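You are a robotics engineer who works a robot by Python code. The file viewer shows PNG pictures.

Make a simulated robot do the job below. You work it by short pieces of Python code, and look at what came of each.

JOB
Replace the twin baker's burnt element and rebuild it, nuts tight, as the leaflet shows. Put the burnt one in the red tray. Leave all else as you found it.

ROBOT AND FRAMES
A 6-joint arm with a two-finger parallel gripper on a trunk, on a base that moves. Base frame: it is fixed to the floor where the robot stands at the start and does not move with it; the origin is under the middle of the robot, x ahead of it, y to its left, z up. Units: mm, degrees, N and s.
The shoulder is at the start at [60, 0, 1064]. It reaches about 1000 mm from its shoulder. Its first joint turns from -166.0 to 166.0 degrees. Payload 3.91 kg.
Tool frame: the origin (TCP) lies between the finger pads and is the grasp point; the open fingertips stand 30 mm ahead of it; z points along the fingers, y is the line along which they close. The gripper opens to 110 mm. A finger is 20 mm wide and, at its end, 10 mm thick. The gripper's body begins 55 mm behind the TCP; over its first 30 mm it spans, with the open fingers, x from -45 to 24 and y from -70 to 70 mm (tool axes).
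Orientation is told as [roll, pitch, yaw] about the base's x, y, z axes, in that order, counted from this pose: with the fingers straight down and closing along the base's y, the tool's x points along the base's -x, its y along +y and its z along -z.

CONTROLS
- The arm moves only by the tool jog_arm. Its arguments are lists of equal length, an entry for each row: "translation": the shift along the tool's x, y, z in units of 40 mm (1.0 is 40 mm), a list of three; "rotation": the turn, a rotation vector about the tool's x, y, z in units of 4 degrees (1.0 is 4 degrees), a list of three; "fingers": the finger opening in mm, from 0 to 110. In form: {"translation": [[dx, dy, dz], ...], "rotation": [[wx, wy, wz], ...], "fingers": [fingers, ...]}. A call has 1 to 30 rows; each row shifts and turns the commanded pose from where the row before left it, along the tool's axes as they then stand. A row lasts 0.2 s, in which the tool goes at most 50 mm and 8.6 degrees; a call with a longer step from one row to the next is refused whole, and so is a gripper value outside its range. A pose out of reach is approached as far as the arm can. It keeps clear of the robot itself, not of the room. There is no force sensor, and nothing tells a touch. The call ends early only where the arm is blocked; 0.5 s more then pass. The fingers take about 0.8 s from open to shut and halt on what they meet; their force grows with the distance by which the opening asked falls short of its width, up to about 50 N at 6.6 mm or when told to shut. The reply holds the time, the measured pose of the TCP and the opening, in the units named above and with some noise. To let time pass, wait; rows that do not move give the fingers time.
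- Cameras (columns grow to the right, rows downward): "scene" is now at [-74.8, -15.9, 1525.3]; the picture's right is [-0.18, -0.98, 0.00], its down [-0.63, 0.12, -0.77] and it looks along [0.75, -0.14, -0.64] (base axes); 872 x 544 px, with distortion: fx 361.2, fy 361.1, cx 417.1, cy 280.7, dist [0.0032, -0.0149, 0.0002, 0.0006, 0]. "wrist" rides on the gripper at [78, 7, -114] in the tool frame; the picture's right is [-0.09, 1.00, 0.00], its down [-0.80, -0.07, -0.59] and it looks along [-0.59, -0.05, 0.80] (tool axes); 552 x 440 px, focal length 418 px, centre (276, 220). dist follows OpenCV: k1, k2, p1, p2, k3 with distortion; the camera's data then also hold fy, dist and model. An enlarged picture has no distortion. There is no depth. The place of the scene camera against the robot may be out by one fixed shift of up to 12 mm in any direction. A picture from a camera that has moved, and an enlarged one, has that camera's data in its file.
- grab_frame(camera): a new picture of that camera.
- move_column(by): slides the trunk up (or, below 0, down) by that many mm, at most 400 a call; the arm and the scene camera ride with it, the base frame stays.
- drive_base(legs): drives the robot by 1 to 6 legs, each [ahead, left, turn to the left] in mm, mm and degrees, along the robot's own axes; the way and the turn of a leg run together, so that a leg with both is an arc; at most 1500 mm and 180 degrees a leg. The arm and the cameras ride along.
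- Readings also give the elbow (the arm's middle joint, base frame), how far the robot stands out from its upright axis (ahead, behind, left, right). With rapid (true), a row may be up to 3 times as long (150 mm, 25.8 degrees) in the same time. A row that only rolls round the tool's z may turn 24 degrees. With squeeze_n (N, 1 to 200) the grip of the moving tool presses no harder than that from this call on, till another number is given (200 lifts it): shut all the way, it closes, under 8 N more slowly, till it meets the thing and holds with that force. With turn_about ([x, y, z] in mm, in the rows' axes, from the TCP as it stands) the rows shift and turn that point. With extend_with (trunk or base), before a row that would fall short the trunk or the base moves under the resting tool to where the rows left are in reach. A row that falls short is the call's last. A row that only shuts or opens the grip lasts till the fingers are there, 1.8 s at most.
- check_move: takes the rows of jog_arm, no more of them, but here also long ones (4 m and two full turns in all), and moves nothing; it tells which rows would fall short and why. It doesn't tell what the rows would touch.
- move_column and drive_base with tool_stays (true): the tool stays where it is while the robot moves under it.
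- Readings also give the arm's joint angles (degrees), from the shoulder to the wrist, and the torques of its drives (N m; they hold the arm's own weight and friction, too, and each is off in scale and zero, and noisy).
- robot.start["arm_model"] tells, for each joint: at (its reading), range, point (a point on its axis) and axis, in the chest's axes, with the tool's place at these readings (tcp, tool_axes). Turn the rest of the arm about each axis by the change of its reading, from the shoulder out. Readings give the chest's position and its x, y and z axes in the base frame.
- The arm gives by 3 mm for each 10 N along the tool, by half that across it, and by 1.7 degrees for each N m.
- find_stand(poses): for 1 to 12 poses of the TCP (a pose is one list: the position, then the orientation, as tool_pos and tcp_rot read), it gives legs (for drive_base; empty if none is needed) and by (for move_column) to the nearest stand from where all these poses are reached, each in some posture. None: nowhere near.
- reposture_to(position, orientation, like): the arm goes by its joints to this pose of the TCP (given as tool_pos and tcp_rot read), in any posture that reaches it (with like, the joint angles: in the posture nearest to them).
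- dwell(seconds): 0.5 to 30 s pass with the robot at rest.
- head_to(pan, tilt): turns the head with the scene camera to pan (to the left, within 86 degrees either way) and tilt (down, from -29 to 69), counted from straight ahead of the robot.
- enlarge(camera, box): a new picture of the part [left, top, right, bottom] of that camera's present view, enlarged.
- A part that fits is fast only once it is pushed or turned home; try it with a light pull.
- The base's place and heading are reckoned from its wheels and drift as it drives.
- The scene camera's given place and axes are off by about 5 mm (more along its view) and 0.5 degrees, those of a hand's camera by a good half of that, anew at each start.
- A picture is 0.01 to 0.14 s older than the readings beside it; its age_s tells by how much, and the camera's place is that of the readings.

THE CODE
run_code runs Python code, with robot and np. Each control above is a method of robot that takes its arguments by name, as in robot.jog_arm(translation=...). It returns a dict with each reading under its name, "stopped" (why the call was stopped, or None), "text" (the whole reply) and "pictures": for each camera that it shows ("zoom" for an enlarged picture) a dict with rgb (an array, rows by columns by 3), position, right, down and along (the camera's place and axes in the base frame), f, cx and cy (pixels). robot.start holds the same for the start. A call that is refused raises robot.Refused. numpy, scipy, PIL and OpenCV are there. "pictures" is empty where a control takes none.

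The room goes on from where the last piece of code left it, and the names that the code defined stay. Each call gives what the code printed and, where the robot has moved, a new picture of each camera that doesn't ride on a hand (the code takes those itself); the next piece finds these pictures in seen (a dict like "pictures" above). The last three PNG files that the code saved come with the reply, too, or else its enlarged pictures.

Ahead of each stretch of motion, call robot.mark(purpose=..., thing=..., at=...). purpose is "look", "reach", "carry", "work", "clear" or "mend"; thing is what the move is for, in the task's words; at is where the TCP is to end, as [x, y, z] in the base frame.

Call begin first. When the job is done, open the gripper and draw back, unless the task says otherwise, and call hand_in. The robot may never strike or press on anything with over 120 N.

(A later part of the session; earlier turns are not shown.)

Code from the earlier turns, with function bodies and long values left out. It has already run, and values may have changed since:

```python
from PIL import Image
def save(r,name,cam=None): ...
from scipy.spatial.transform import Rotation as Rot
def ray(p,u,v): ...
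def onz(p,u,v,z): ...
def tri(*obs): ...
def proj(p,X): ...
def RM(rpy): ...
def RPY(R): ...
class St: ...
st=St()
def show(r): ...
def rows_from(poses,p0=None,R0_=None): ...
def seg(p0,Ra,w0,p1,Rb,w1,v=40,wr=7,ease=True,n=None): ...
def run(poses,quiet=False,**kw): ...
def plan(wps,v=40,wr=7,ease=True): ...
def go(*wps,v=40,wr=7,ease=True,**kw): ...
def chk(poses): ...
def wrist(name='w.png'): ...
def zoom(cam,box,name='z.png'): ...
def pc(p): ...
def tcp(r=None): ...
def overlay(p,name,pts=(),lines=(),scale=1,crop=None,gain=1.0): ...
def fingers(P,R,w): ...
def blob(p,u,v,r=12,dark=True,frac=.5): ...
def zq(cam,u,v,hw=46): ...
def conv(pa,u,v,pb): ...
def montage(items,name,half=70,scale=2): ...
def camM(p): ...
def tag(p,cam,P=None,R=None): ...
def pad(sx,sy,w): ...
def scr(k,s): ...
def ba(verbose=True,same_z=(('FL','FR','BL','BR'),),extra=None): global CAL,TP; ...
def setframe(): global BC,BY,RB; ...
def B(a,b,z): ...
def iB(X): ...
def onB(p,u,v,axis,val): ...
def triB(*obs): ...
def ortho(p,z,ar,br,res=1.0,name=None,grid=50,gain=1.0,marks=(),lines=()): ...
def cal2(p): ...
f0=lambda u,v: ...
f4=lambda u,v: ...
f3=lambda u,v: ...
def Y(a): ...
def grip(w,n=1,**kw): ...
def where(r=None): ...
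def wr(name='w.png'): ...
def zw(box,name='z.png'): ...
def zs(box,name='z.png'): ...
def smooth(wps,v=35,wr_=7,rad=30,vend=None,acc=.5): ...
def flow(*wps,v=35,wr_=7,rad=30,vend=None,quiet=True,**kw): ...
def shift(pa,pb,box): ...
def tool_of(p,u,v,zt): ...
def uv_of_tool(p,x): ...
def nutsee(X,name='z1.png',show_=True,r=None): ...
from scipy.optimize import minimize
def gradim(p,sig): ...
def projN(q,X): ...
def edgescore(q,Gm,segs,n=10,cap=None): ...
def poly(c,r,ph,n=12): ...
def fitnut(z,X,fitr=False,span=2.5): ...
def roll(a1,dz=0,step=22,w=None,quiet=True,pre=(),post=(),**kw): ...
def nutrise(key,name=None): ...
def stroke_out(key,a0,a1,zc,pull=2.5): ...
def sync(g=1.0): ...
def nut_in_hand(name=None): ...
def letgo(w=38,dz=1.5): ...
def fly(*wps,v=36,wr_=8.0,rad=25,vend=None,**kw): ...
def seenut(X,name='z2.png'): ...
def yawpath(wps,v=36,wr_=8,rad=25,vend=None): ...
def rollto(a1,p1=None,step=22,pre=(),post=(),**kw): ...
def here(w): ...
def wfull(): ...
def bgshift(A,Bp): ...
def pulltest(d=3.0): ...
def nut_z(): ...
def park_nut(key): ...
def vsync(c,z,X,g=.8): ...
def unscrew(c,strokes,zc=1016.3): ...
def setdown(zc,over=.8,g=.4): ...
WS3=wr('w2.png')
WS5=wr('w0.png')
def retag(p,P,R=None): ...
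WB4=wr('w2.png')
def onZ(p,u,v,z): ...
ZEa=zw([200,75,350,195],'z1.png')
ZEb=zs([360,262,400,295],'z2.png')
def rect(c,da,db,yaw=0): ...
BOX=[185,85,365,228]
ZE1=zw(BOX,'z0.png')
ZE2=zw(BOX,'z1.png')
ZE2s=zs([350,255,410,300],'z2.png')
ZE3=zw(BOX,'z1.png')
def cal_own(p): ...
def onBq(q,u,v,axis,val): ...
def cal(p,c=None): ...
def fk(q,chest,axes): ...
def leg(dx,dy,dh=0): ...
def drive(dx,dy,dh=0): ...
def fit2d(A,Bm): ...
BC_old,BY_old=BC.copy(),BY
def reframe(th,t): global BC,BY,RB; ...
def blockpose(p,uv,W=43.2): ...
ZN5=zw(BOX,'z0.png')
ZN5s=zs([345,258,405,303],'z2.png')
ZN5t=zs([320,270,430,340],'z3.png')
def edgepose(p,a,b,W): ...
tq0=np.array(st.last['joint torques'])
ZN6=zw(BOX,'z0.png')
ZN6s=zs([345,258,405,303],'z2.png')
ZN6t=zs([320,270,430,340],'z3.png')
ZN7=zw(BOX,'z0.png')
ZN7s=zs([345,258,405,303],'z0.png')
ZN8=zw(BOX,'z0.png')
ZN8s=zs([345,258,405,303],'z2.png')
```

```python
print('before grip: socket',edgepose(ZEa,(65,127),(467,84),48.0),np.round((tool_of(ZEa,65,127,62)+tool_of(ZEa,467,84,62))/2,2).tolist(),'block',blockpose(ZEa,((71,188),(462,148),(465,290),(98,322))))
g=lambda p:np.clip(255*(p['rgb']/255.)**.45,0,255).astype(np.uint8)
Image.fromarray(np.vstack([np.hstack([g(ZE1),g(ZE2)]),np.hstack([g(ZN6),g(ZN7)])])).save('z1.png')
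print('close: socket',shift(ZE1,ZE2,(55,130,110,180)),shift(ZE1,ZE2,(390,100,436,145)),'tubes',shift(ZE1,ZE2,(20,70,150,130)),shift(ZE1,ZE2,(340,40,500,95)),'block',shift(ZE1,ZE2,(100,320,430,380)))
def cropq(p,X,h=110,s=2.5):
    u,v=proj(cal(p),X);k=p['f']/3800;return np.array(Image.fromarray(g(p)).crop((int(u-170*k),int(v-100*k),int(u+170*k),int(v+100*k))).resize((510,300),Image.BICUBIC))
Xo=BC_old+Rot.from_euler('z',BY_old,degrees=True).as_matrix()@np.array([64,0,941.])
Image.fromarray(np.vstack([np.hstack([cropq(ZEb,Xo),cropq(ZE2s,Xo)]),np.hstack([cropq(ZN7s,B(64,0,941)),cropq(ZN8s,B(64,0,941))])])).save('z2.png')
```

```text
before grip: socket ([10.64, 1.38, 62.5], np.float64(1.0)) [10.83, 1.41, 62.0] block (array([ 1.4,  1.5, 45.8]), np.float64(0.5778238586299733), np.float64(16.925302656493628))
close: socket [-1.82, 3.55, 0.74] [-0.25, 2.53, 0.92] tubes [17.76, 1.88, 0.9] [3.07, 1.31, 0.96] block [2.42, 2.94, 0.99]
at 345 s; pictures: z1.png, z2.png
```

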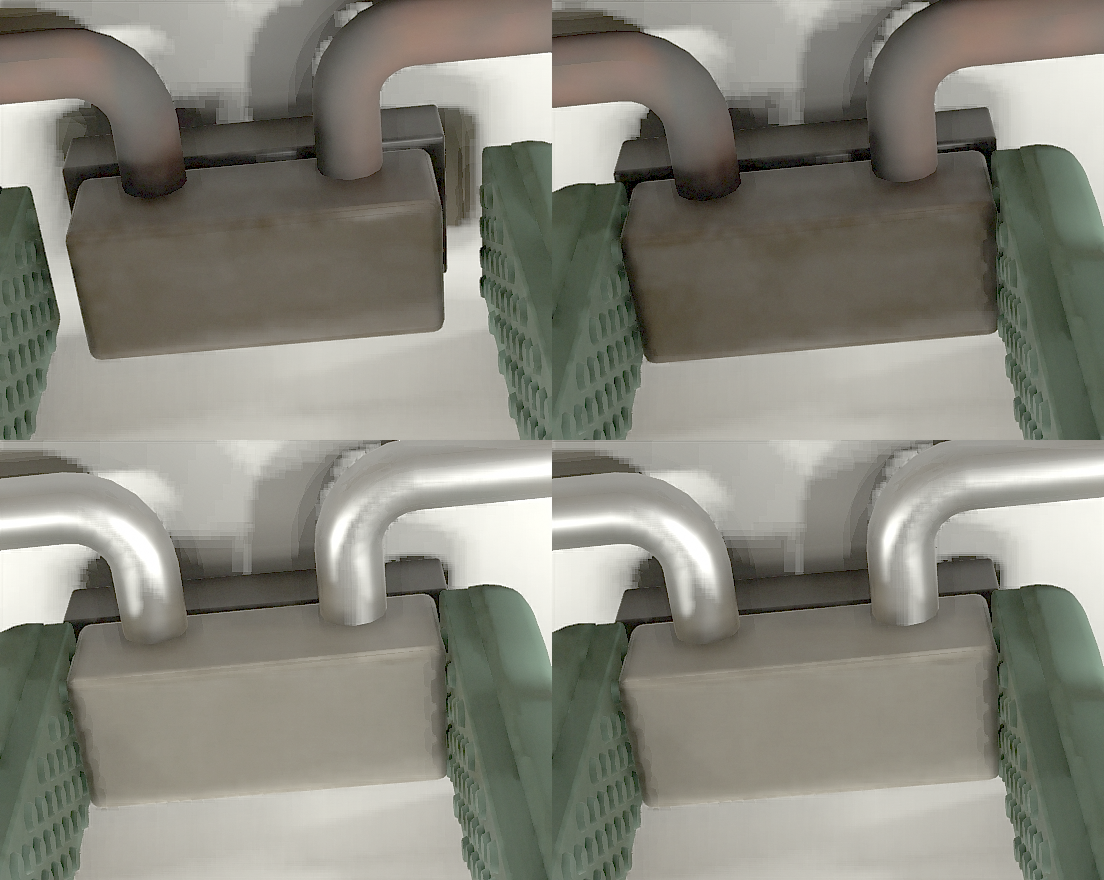

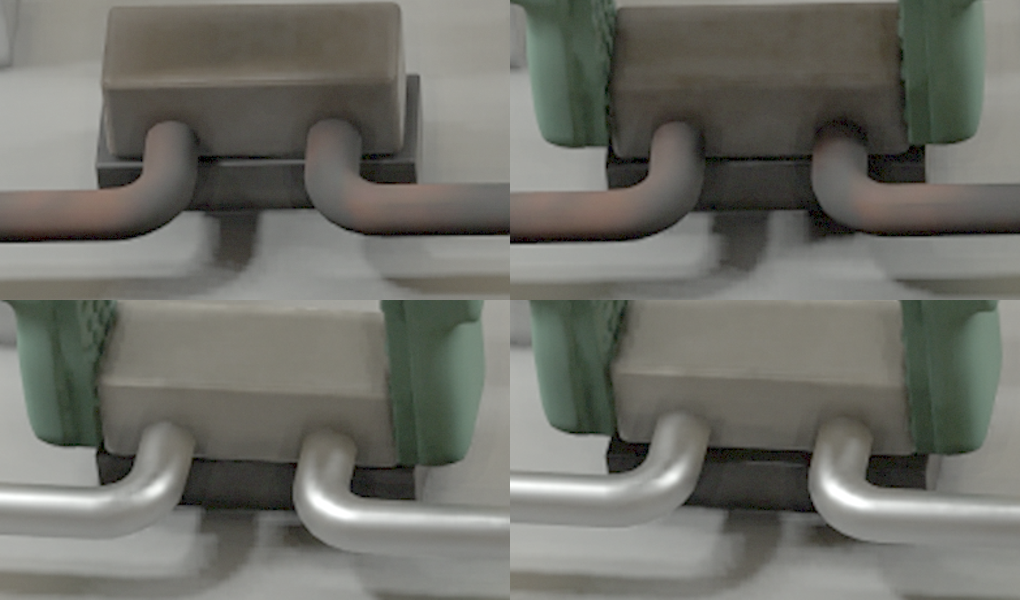

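```python
go((B(74.1,-.4,984),None,None,4),ease=False,quiet=True);where()
tq0=np.array(st.last['joint torques']);Za=zw(BOX,'z0.png')
go((B(74.3,-.5,972),None,None,3),(B(74.3,-.5,957),None,None,3),ease=False,quiet=True);where();print('press',np.array(st.last['joint torques'])-tq0)
ZN9=zw(BOX,'z0.png');ZN9s=zs([345,258,405,303],'z0.png')
go((B(74.3,-.5,969.5),None,None,3.5),ease=False,quiet=True);where();print('neutral',np.array(st.last['joint torques'])-tq0)
ZN10_=zw(BOX,'z0.png');ZN10s=zs([345,258,405,303],'z0.png')
print('scene',shift(ZN9s,ZN10s,(340,300,470,440)),shift(ZN9s,ZN10s,(600,400,850,520)))
Image.fromarray(np.hstack([g(ZN9),g(ZN10_)])).save('z1.png')
```

```text
B [ 73.8  -1.3 984.1] cmd [ 74.1  -0.4 984. ] dev [-0.3 -0.9  0.1] rot dev [0.01, 0.1, -0.04] w 43.4
  B [ 73.8  -1.  970.1] cmd [ 74.3  -0.5 957. ] dev [-0.5 -0.5 13.1] rot dev [-0.1, 0.01, -0.04] w 43.4
press [ 0.6 17.3 -0.3  9.5  1.8 -0.4 -0. ]
  B [ 73.8  -1.  970.1] cmd [ 74.3  -0.5 969.5] dev [-0.5 -0.5  0.6] rot dev [-0.1, 0.01, -0.04] w 43.4
neutral [-0.   0.8 -0.4  1.9  0.2  0.3  0. ]
scene [-1.69, -1.03, 1.0] [-0.52, -0.95, 0.99]
at 350 s; pictures: scene, z0.png, z1.png
```

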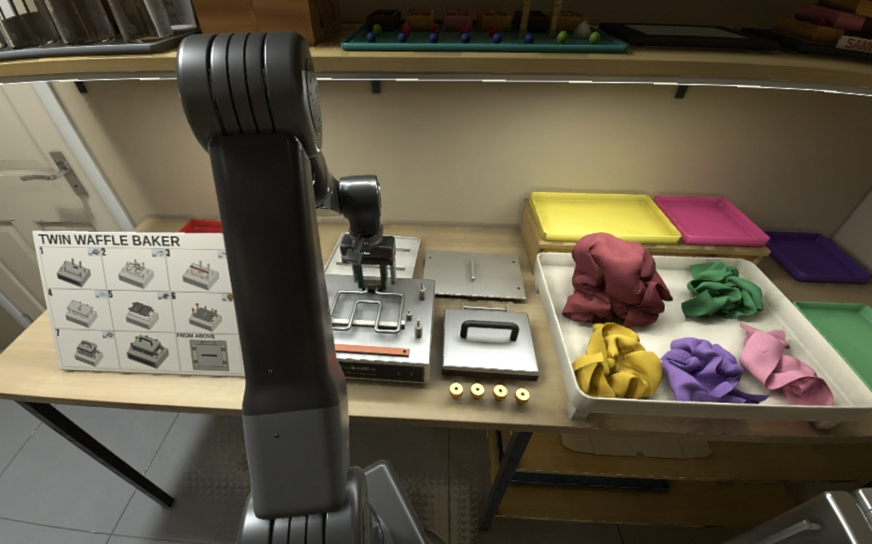

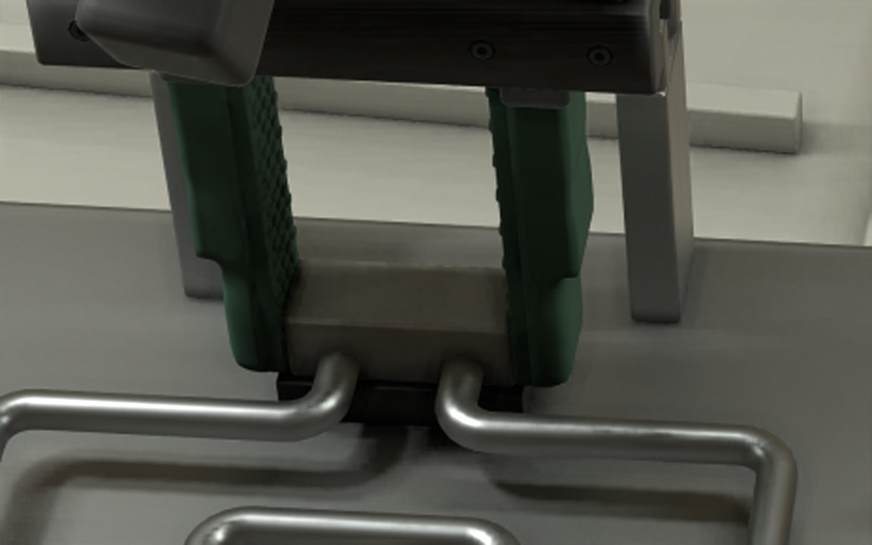

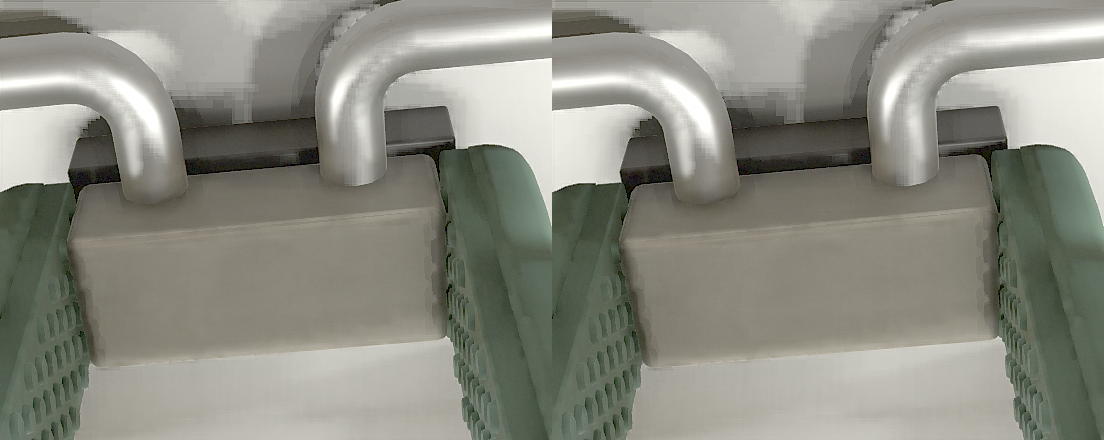

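```python
go((B(74.3,-.5,972.6),None,None,2),ease=False,quiet=True);where();print('pull',np.array(st.last['joint torques'])-tq0)
ZN11=zw(BOX,'z0.png');ZN11s=zs([345,258,405,303],'z0.png')
print('scene',shift(ZN10s,ZN11s,(340,300,470,440)),shift(ZN10s,ZN11s,(600,400,850,520)),'static',shift(ZN10s,ZN11s,(615,230,720,330)))
Image.fromarray(np.hstack([g(ZN10_),g(ZN11)])).save('z1.png')
Image.fromarray(np.hstack([cropq(ZN10s,B(64,0,941)),cropq(ZN11s,B(64,0,941))])).save('z2.png')
```

```text
B [ 72.9  -1.4 972.1] cmd [ 74.3  -0.5 972.6] dev [-1.4 -0.9 -0.5] rot dev [0.0, 0.0, -0.14] w 43.4
pull [ 0.2  0.  -0.3  0.5 -0.1  0.  -0.1]
scene [-0.08, -7.31, 0.98] [0.54, -6.71, 0.9] static [0.26, 1.47, 1.0]
at 351 s; pictures: scene, z0.png, z1.png, z2.png
```

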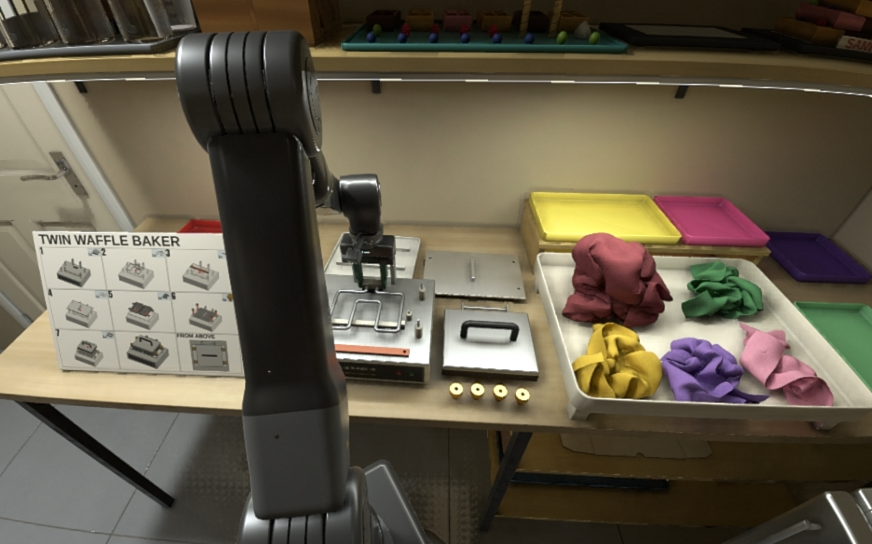

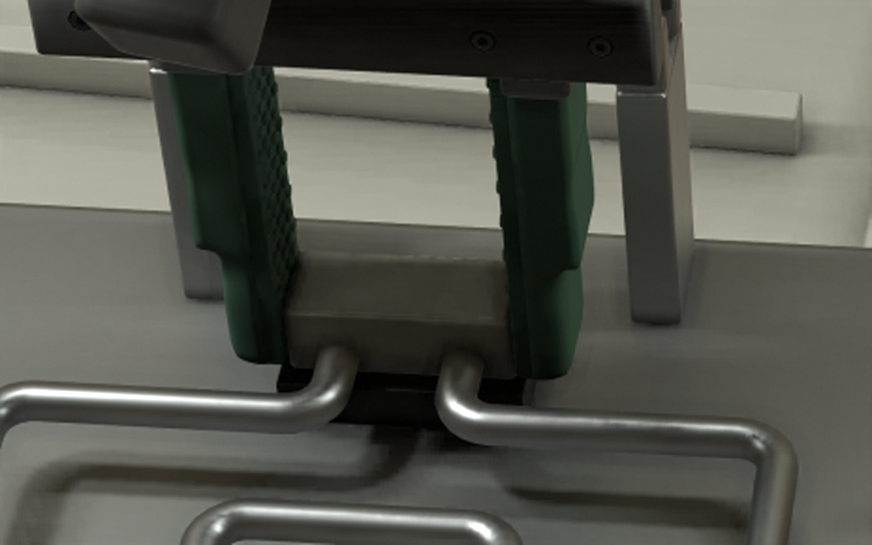

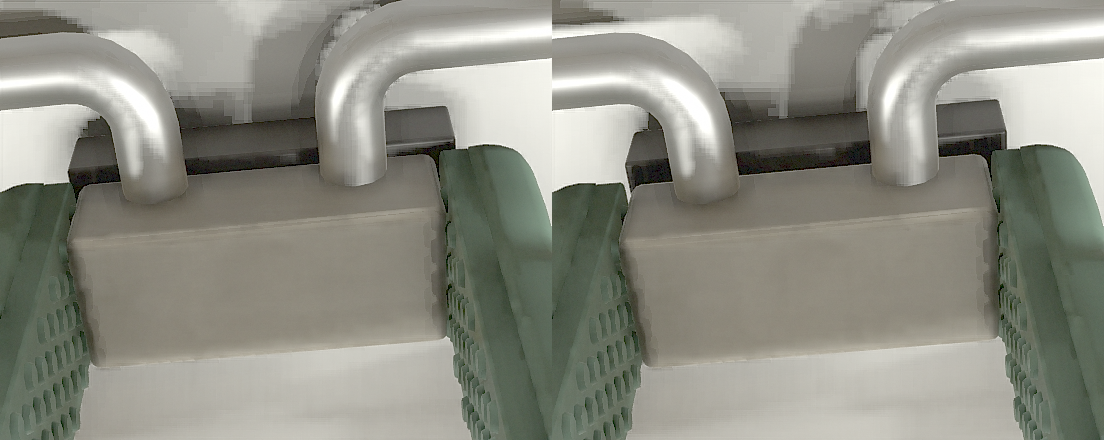

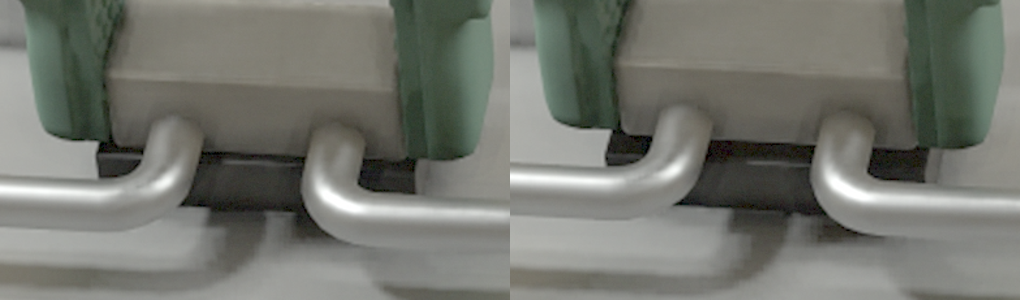

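```python
go((B(74.0,-.2,967),None,None,2.5),ease=False,quiet=True);where()
run([(st.p+[0,0,2.2],st.R.copy(),0)],quiet=True)
robot.mark(purpose='clear',thing='new element',at=B(74,0,1020).tolist())
letgo(54,dz=0);where()
ZN12=zw(BOX,'z0.png')
robot.mark(purpose='reach',thing='red clamp bar',at=B(-103.3,-.7,960).tolist())
fly((st.p+[0,0,50],),(B(20,0,1030),25,45),(B(-103.3,-.7,1025),88,27),(B(-103.3,-.7,974),90),v=30,rad=18)
WB7=wr('w.png');ZB7=zs([315,258,440,375],'z3.png')
ortho(WB7,937,(-140,-60),(-60,80),res=.2,name='z2.png',grid=10,gain=.8)
Image.fromarray(np.hstack([g(ZE1),g(ZN12)])).save('z1.png')
```

```text
B [ 73.1  -0.6 970.2] cmd [ 74.   -0.2 967. ] dev [-0.9 -0.4  3.2] rot dev [-0.11, -0.19, -0.04] w 43.4
  B [ 70.7  -0.6 968.5] cmd [ 74.   -0.2 969.2] dev [-3.3 -0.4 -0.7] rot dev [-0.09, 0.11, -0.04] w 54.4
  B [-104.7    0.6  974.8] cmd [-103.3   -0.7  974. ] dev [-1.4  1.3  0.8] rot dev [0.11, 0.19, 0.06] w 27.1
at 357 s; pictures: scene, z3.png, z2.png, z1.png
```

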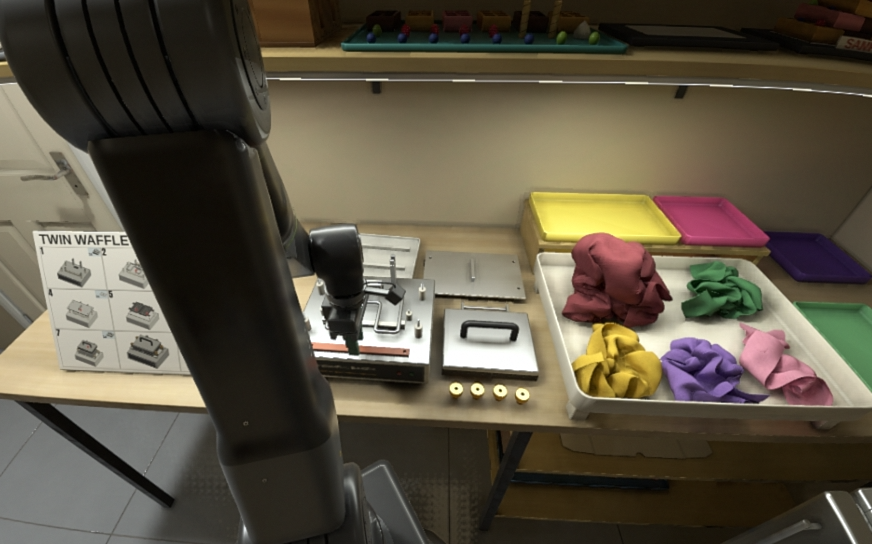

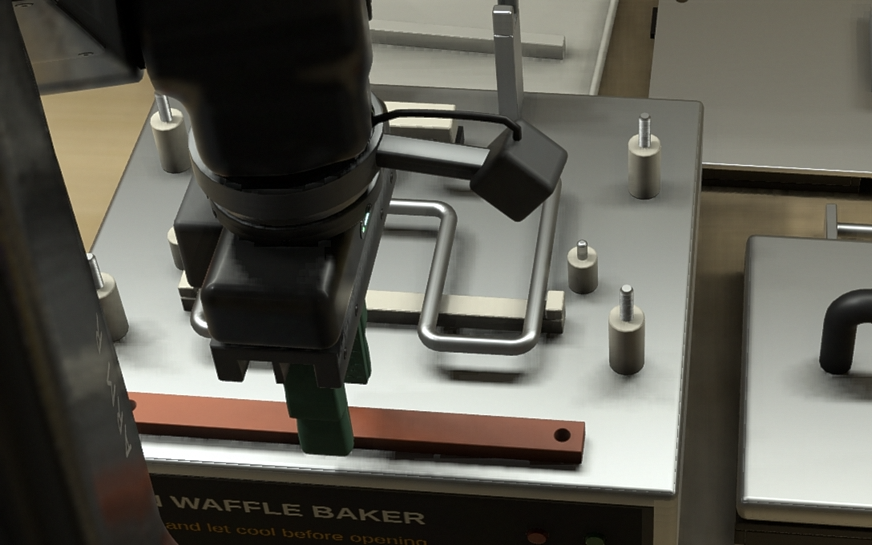

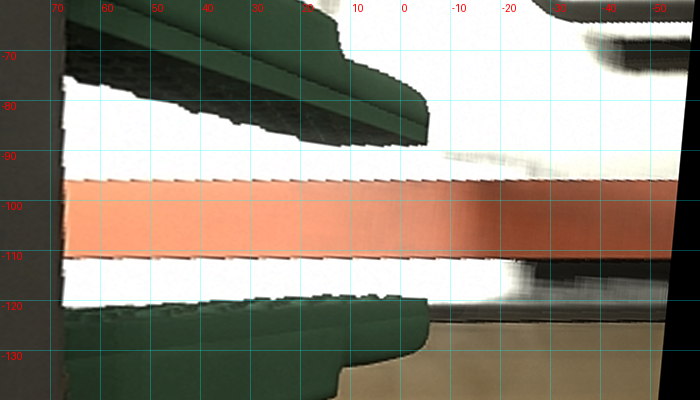

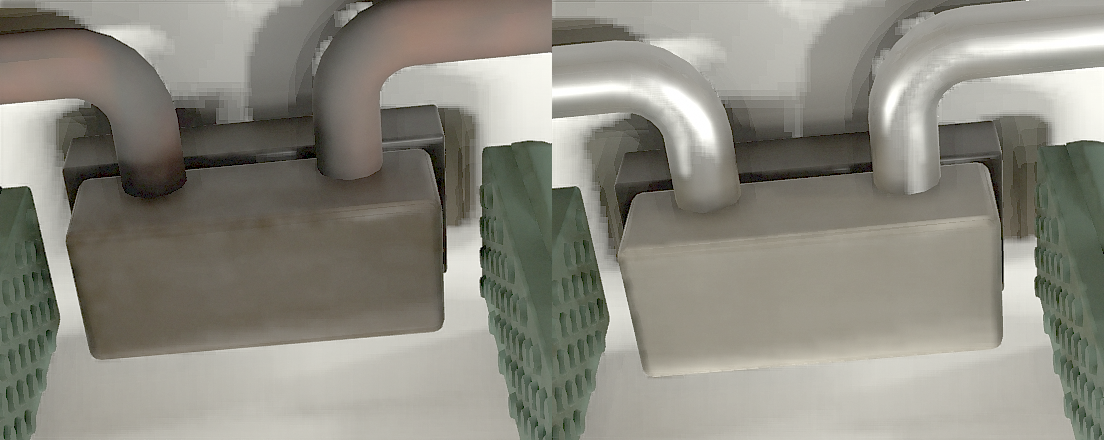

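```python
print('bar hole',onB(ZB7,562.5,435,'z',937),'pin',onB(ZB7,582,243.5,'z',956),'studs',onB(ZB7,644.5,117,'z',978),onB(ZB7,626.5,289,'z',978),onB(ZB7,89,256,'z',978))
st.p=st.p+RB@np.array([-1.0,.8,.4])
go((B(-103.4,-.7,960),None,25,5),ease=False,quiet=True);where()
run([here(0)],quiet=True);where()
WB8=wr('w0.png')
robot.mark(purpose='carry',thing='red clamp bar',at=B(-10.3,0,979).tolist())
fly((B(-103.4,-.7,1008),),(B(-10.3,0,1010),),(B(-10.3,0,991),),v=24,rad=16)
WB9=wr('w.png');ZB9=zs([315,270,440,340],'z3.png')
Image.fromarray(np.hstack([WB4['rgb'],WB9['rgb']])).save('z1.png')
```

```text
bar hole [-103.3  -94.5  937. ] pin [ -9.8 -93.9 956. ] studs [  53.9 -117.9  978. ] [ -55.4 -118.1  978. ] [-54.4 117.9 978. ]
  B [-102.2   -0.8  959.1] cmd [-103.4   -0.7  960. ] dev [ 1.2 -0.1 -0.9] rot dev [-0.01, -0.1, -0.04] w 25.1
  B [-104.    -0.8  960.9] cmd [-103.4   -0.7  960. ] dev [-0.6 -0.1  0.9] rot dev [-0.01, -0.1, -0.04] w 14.9
  B [-11.3  -1.2 991.3] cmd [-10.3  -0.  991. ] dev [-1.  -1.2  0.3] rot dev [0.0, 0.0, -0.04] w 14.9
at 362 s; pictures: scene, w.png, z3.png, z1.png
```

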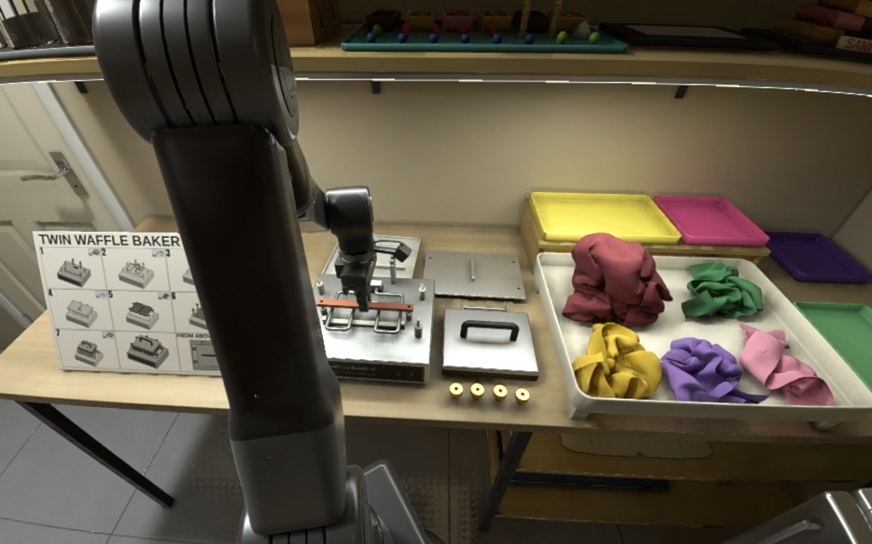

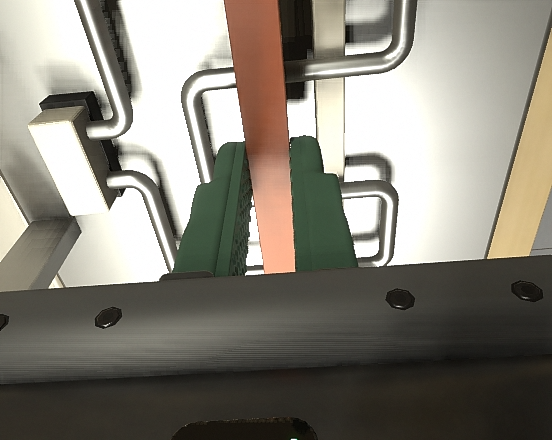

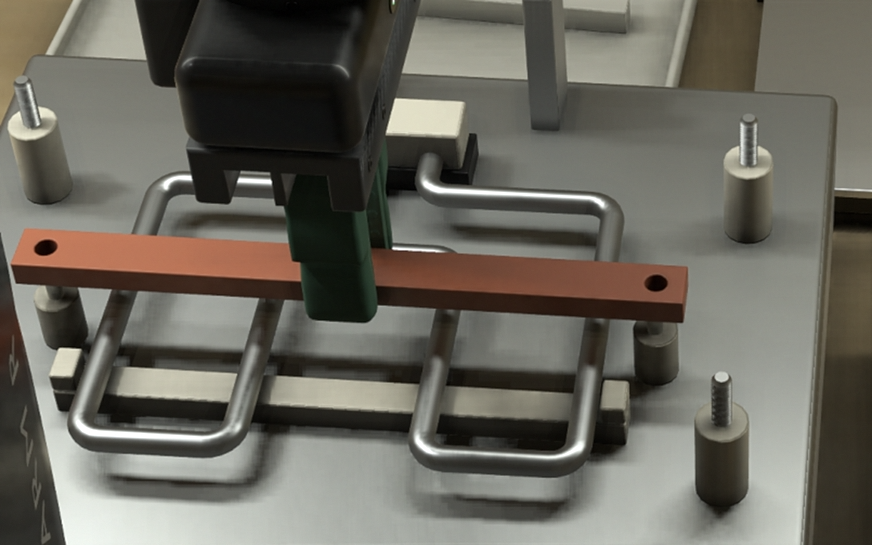

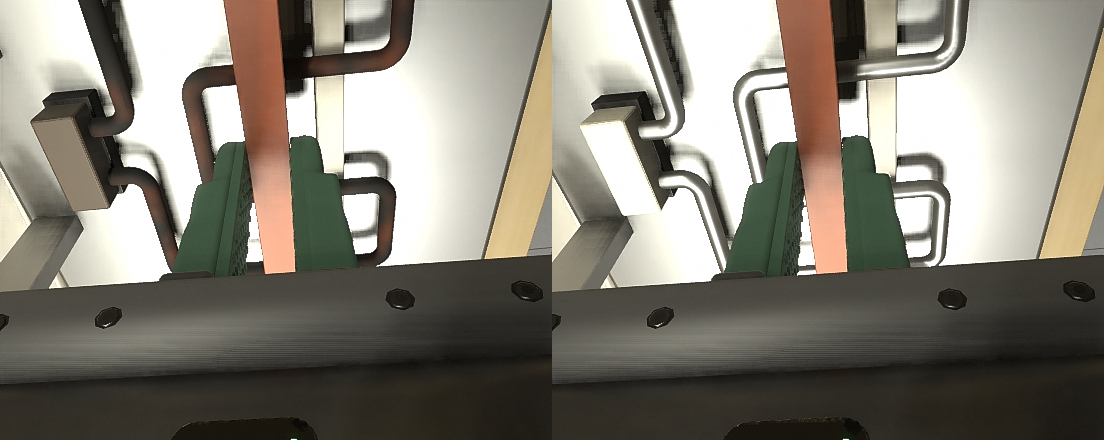

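```python
for z in (967,968,969): print(z,onB(ZB9,46,247,'z',z),onB(ZB9,656.5,283,'z',z))
print('posts base',onB(ZB9,657,383,'z',929)+[8,0,0],onB(ZB9,66,348,'z',929)+[8,0,0])
print('studs',[onB(ZB9,u,v,'z',978) for u,v in ((21.5,80),(749.5,119),(721.5,377.5))])
for nm,p,zt in (('old',WB4,993.3-940),('new',WB9,991.3-940)):
    g_=p['rgb'].astype(float).mean(2)
    for v in (60,100,125):
        row=g_[v,305:355];d=np.abs(np.diff(row));k=np.argsort(-d)[:3];print(nm,v,sorted((k+305.5).tolist()),[round(float(tool_of(p,u,v,zt)[1]),1) for u in sorted((k+305.5).tolist())])
```

```text
967 [ -8.2  94.4 967. ] [ -9.  -94.6 967. ]
968 [ -9.2  93.9 968. ] [-10.  -94.7 968. ]
969 [-10.1  93.5 969. ] [-10.9 -94.8 969. ]
posts base [ -7.6 -94.6 929. ] [ -7.4  93.  929. ]
studs [array([ 55.2, 118.4, 978. ]), array([  54.5, -118.2,  978. ]), array([ -55.2, -118.1,  978. ])]
old 60 [311.5, 312.5, 352.5] [18.8, 19.2, 34.6]
old 100 [314.5, 315.5, 343.5] [19.4, 19.8, 31.2]
old 125 [315.5, 316.5, 317.5] [19.4, 19.8, 20.2]
new 60 [315.5, 349.5, 351.5] [20.2, 33.2, 33.9]
new 100 [314.5, 315.5, 344.5] [19.2, 19.7, 31.4]
new 125 [315.5, 316.5, 344.5] [19.3, 19.7, 31.4]
at 362 s; pictures: none, as the robot has not moved
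```

```python
tq0=np.array(st.last['joint torques'])
go((B(-10.5,.4,987.5),Y(90.2),None,2.5),(B(-10.5,.4,976.5),None,None,2.5),ease=False,quiet=True);st.a=90.2;where();print(np.array(st.last['joint torques'])-tq0)
WB10=wr('w.png');ZB10=zs([315,270,440,340],'z3.png')
```

```text
B [-10.4   1.  978.8] cmd [-10.5   0.4 976.5] dev [0.1 0.6 2.3] rot dev [-0.01, -0.1, -0.14] w 14.9
[-0.   4.   0.2  2.4  0.9 -0.1 -0.3]
at 363 s; pictures: scene, w.png, z3.png
```

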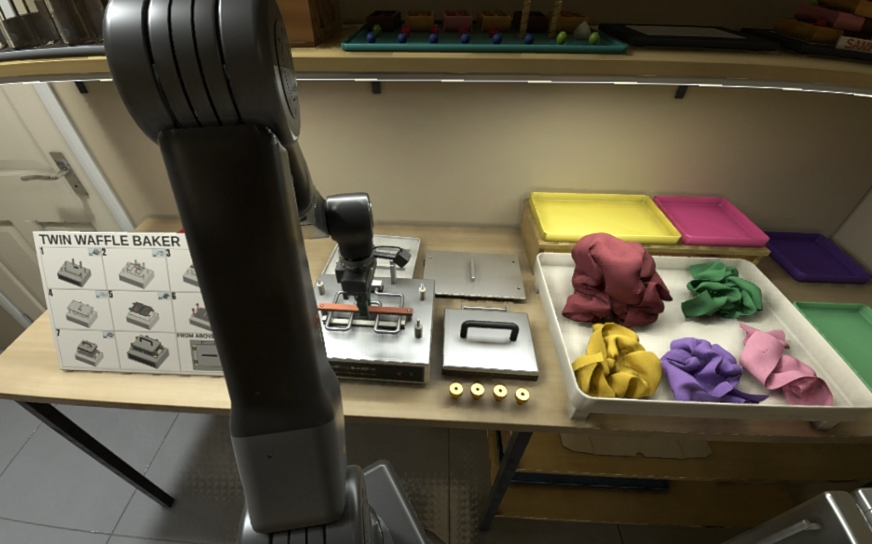

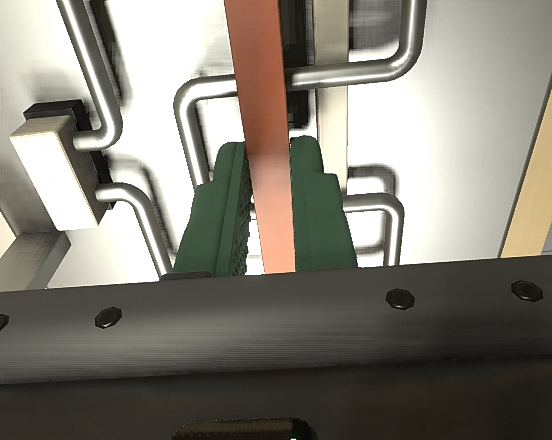

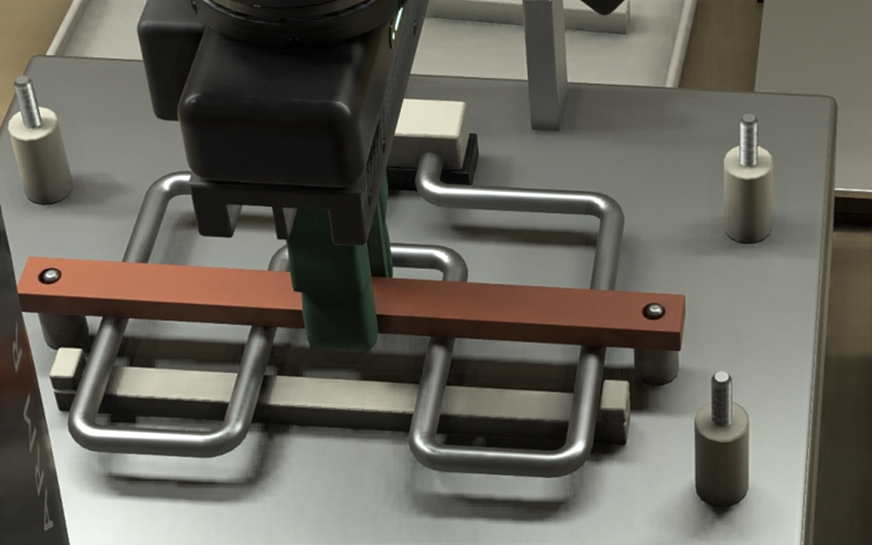

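```python
robot.mark(purpose='work',thing='red clamp bar',at=B(-10.5,.4,979).tolist())
go((B(-10.5,.4,970),None,None,3.3),ease=False,quiet=True);where();print(np.array(st.last['joint torques'])-tq0)
go((B(-10.5,.4,978),None,None,4),ease=False,quiet=True)
robot.mark(purpose='clear',thing='red clamp bar',at=B(-10.5,0,1030).tolist())
letgo(25,dz=0);where()
robot.mark(purpose='reach',thing='shield plate',at=B(223,-243.3,904).tolist())
fly((st.p+[0,0,60],),(B(60,-90,1052),55),(B(223,-243.3,1020),0,24),(B(223,-243.3,927),0),v=36,rad=22)
WS7=wr('w.png');ZS7=zs([415,235,545,316],'z3.png')
ortho(WS7,888,(160,280),(-300,-190),res=.2,name='z2.png',grid=10,gain=.8)
ZCHK=zs([315,265,440,345],'z1.png')
```

```text
B [-10.5   0.9 978.8] cmd [-10.5   0.4 970. ] dev [0.  0.5 8.8] rot dev [-0.01, -0.2, -0.14] w 14.9
[ 0.1 10.   0.   5.5  1.4 -0.2 -0.2]
  B [-11.3   1.3 977.1] cmd [-10.5   0.4 978. ] dev [-0.8  0.9 -0.9] rot dev [0.0, 0.0, -0.14] w 24.8
  B [ 220.8 -244.9  926.4] cmd [ 223.  -243.3  927. ] dev [-2.2 -1.6 -0.6] rot dev [0.42, 0.27, 0.06] w 24.8
at 370 s; pictures: scene, z3.png, z2.png, z1.png
```

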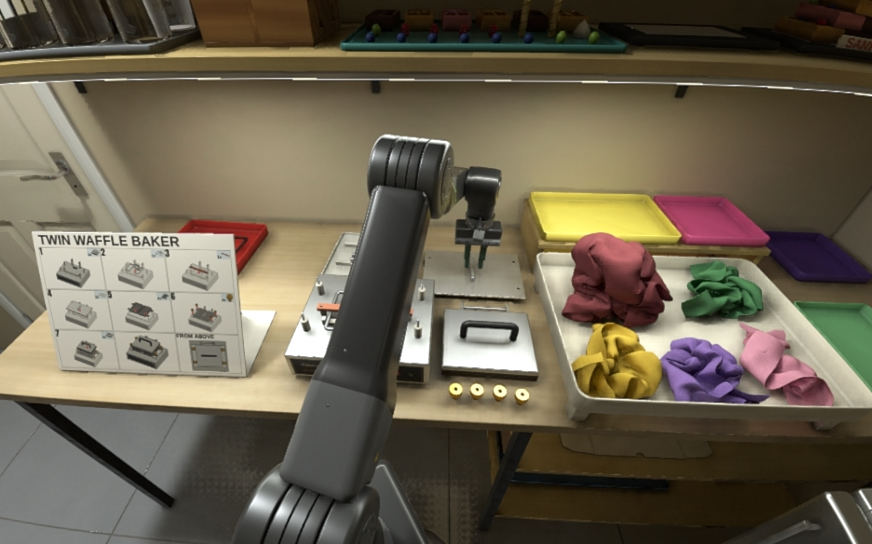

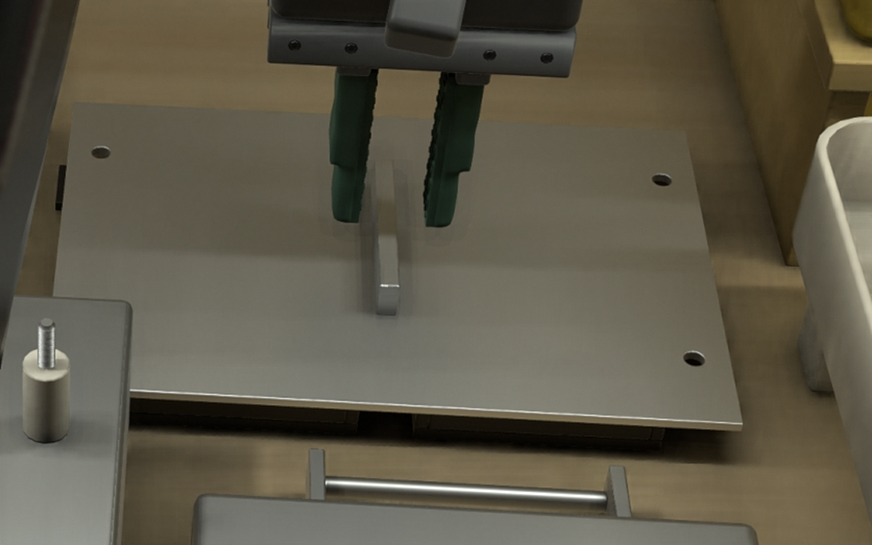

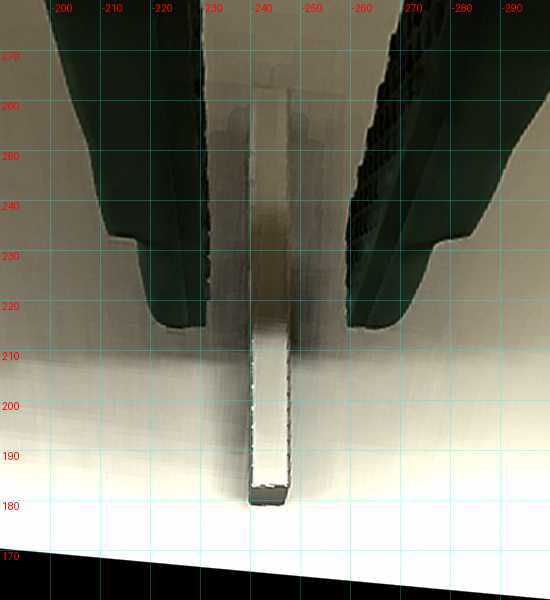

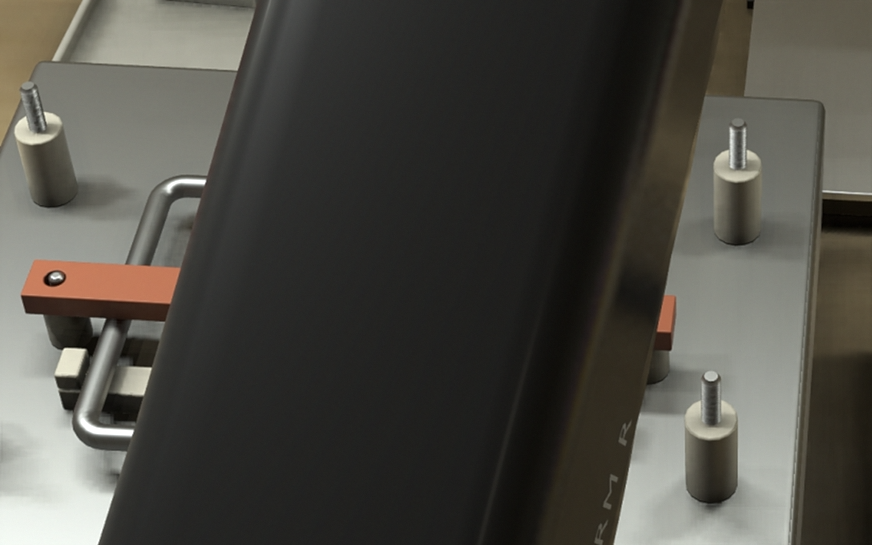

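```python
print([onB(ZS7,u,v,'z',872) for u,v in ((100.5,152.5),(661.5,180),(693.5,358.5))])
st.p=st.p+RB@np.array([-1.6,-.8,-.3]);st.R=Rot.from_rotvec(np.radians([.2,.15,0])).as_matrix()@st.R
go((B(223,-243.5,904),Y(0),22,6),ease=False,quiet=True);where()
run([here(0)],quiet=True);where()
WS8=wr('w0.png');print('rib vs before',shift(WS5,WS8,(235,40,285,100)))
robot.mark(purpose='carry',thing='shield plate',at=B(0,0,994).tolist())
fly((B(223,-243.5,1015),),(B(70,-175,1054),),(B(0,0,1054),),(B(0,0,1018),),v=30,rad=22)
WS9=wr('w.png');ZS9=zs([300,255,445,345],'z3.png')
Image.fromarray(np.hstack([WS3['rgb'],WS9['rgb']])).save('z1.png')
```

```text
[array([ 279.1, -124.9,  872. ]), array([ 278. , -361.2,  872. ]), array([ 168.4, -361. ,  872. ])]
  B [ 223.6 -243.4  902.5] cmd [ 223.  -243.5  904. ] dev [ 0.6  0.1 -1.5] rot dev [0.11, 0.19, -0.04] w 21.8
  B [ 224.  -243.7  902.3] cmd [ 223.  -243.5  904. ] dev [ 1.  -0.2 -1.7] rot dev [0.22, 0.28, -0.04] w 7.5
rib vs before [-0.31, -0.24, 0.97]
  B [   0.1    1.1 1017.2] cmd [   0.    0. 1018.] dev [ 0.1  1.1 -0.8] rot dev [0.11, 0.19, -0.14] w 7.5
at 377 s; pictures: scene, w.png, z3.png, z1.png
```

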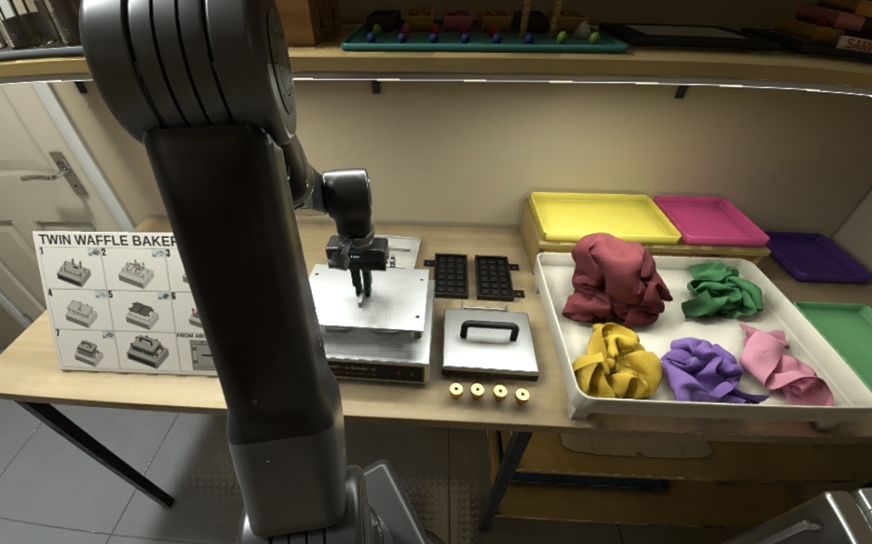

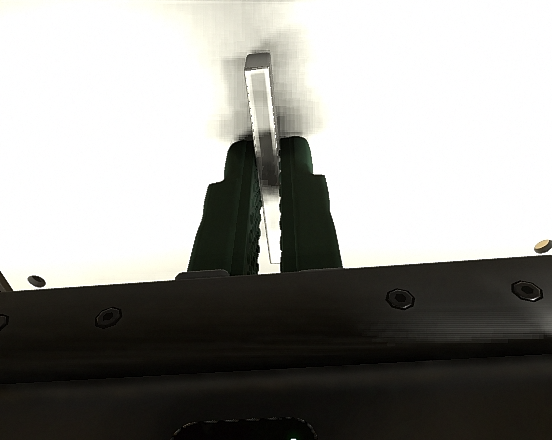

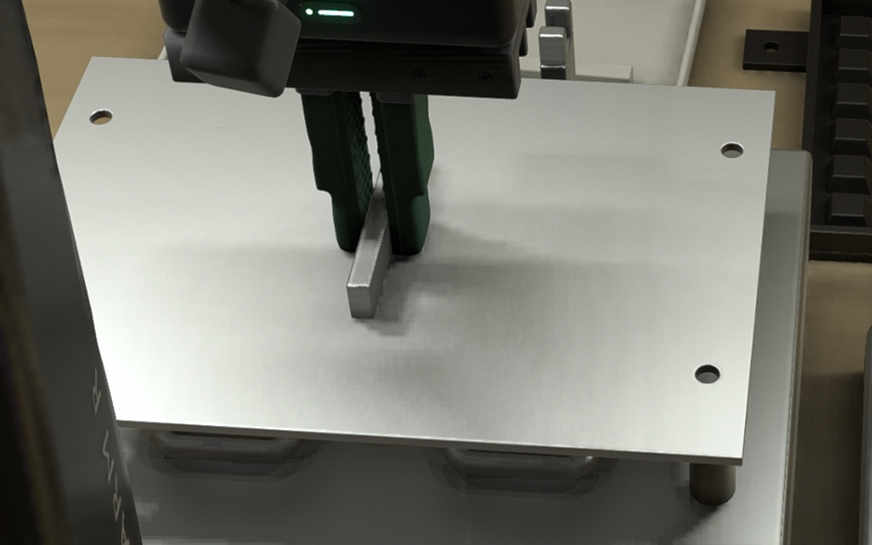

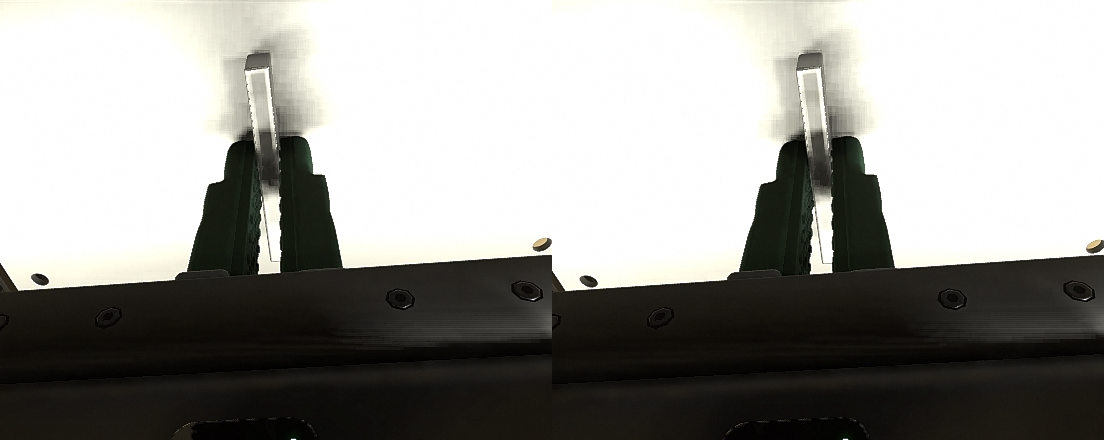

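```python
def ellipse_center(p,X,r,span=2.0):
    q=cal(p);G1=gradim(p,1.0);X=np.array(X,float)
    b=max((edgescore(q,G1,poly(X+[dx,dy,0],r,0,24),2),dx,dy) for dx in np.arange(-span,span+.01,.4) for dy in np.arange(-span,span+.01,.4))
    x=minimize(lambda x:-edgescore(q,G1,poly(X+[x[0],x[1],0],r,0,24),2),b[1:],method='Nelder-Mead',options=dict(initial_simplex=np.array(b[1:])+[[0,0],[.2,0],[0,.2]],xatol=.01)).x
    return X+[x[0],x[1],0]
for z in (985.5,986.5,987.5):
    H=[iB(ellipse_center(ZS9,B(*onB(ZS9,u,v,'z',z)),3.9,1)) for u,v in ((100.5,117.5),(731.5,150),(707,374))]
    print(z,np.round(H,2)[:,:2].tolist(),round(np.linalg.norm(H[0]-H[1]),2),round(np.linalg.norm(H[2]-H[1]),2))
H=[iB(ellipse_center(ZS7,B(*onB(ZS7,u,v,'z',872)),3.9,1)) for u,v in ((100.5,152.5),(661.5,180),(693.5,358.5))];print('parked',H,np.linalg.norm(H[0]-H[1]))
Zl=zw([0,245,92,318],'z0.png');Zr=zw([460,210,552,283],'z1.png');Image.fromarray(np.hstack([Zl['rgb'],Zr['rgb']])).save('z1.png')
print('studs',[onB(ZCHK,u,v,'z',978) for u,v in ((28,86),(738,123),(711,376.5))])
for zt in (30,31,32): print(zt,tool_of(WS9,36.3,281,zt),tool_of(WS9,543.5,246.3,zt))
```

```text
985.5 [[57.59, 120.7], [57.1, -116.15], [-53.36, -116.18]] 236.85 110.46
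986.5 [[56.5, 120.17], [55.98, -116.24], [-54.27, -116.26]] 236.41 110.25
987.5 [[55.38, 119.65], [54.86, -116.32], [-55.18, -116.34]] 235.97 110.04
parked [array([ 279. , -124.8,  872. ]), array([ 278.1, -361.1,  872. ]), array([ 168.2, -361. ,  872. ])] 236.2656900135745
studs [array([ 55. , 118.3, 978. ]), array([  54.6, -117.9,  978. ]), array([ -55.3, -118. ,  978. ])]
30 [ -53.8 -118.2   30. ] [-54.1 118.   30. ]
31 [ -54.7 -119.1   31. ] [-55.  118.8  31. ]
32 [ -55.6 -119.9   32. ] [-55.9 119.5  32. ]
at 377 s; pictures: z0.png, z1.png
```

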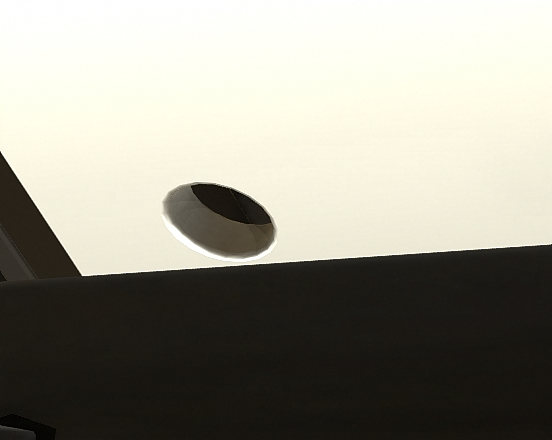

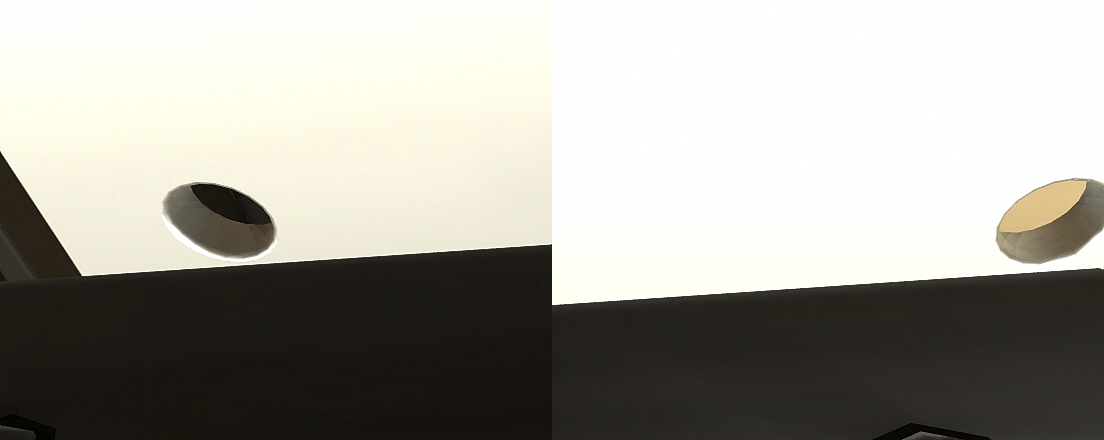

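```python
tq0=np.array(st.last['joint torques'])
st.p=st.p+RB@np.array([.45,1.7,-.7])
go((B(0,0,1013.5),None,None,2),(B(0,0,1004),None,None,2.5),ease=False,quiet=True);where();print(np.array(st.last['joint torques'])-tq0)
ZS10=zs([300,255,445,345],'z3.png')
```

```text
B [  -0.3   -0.3 1002.5] cmd [   0.    0. 1004.] dev [-0.3 -0.3 -1.5] rot dev [0.11, 0.19, -0.04] w 7.5
[ 0.2 -0.  -0.   0.1  0.1  0.  -0. ]
at 379 s; pictures: scene, z3.png
```

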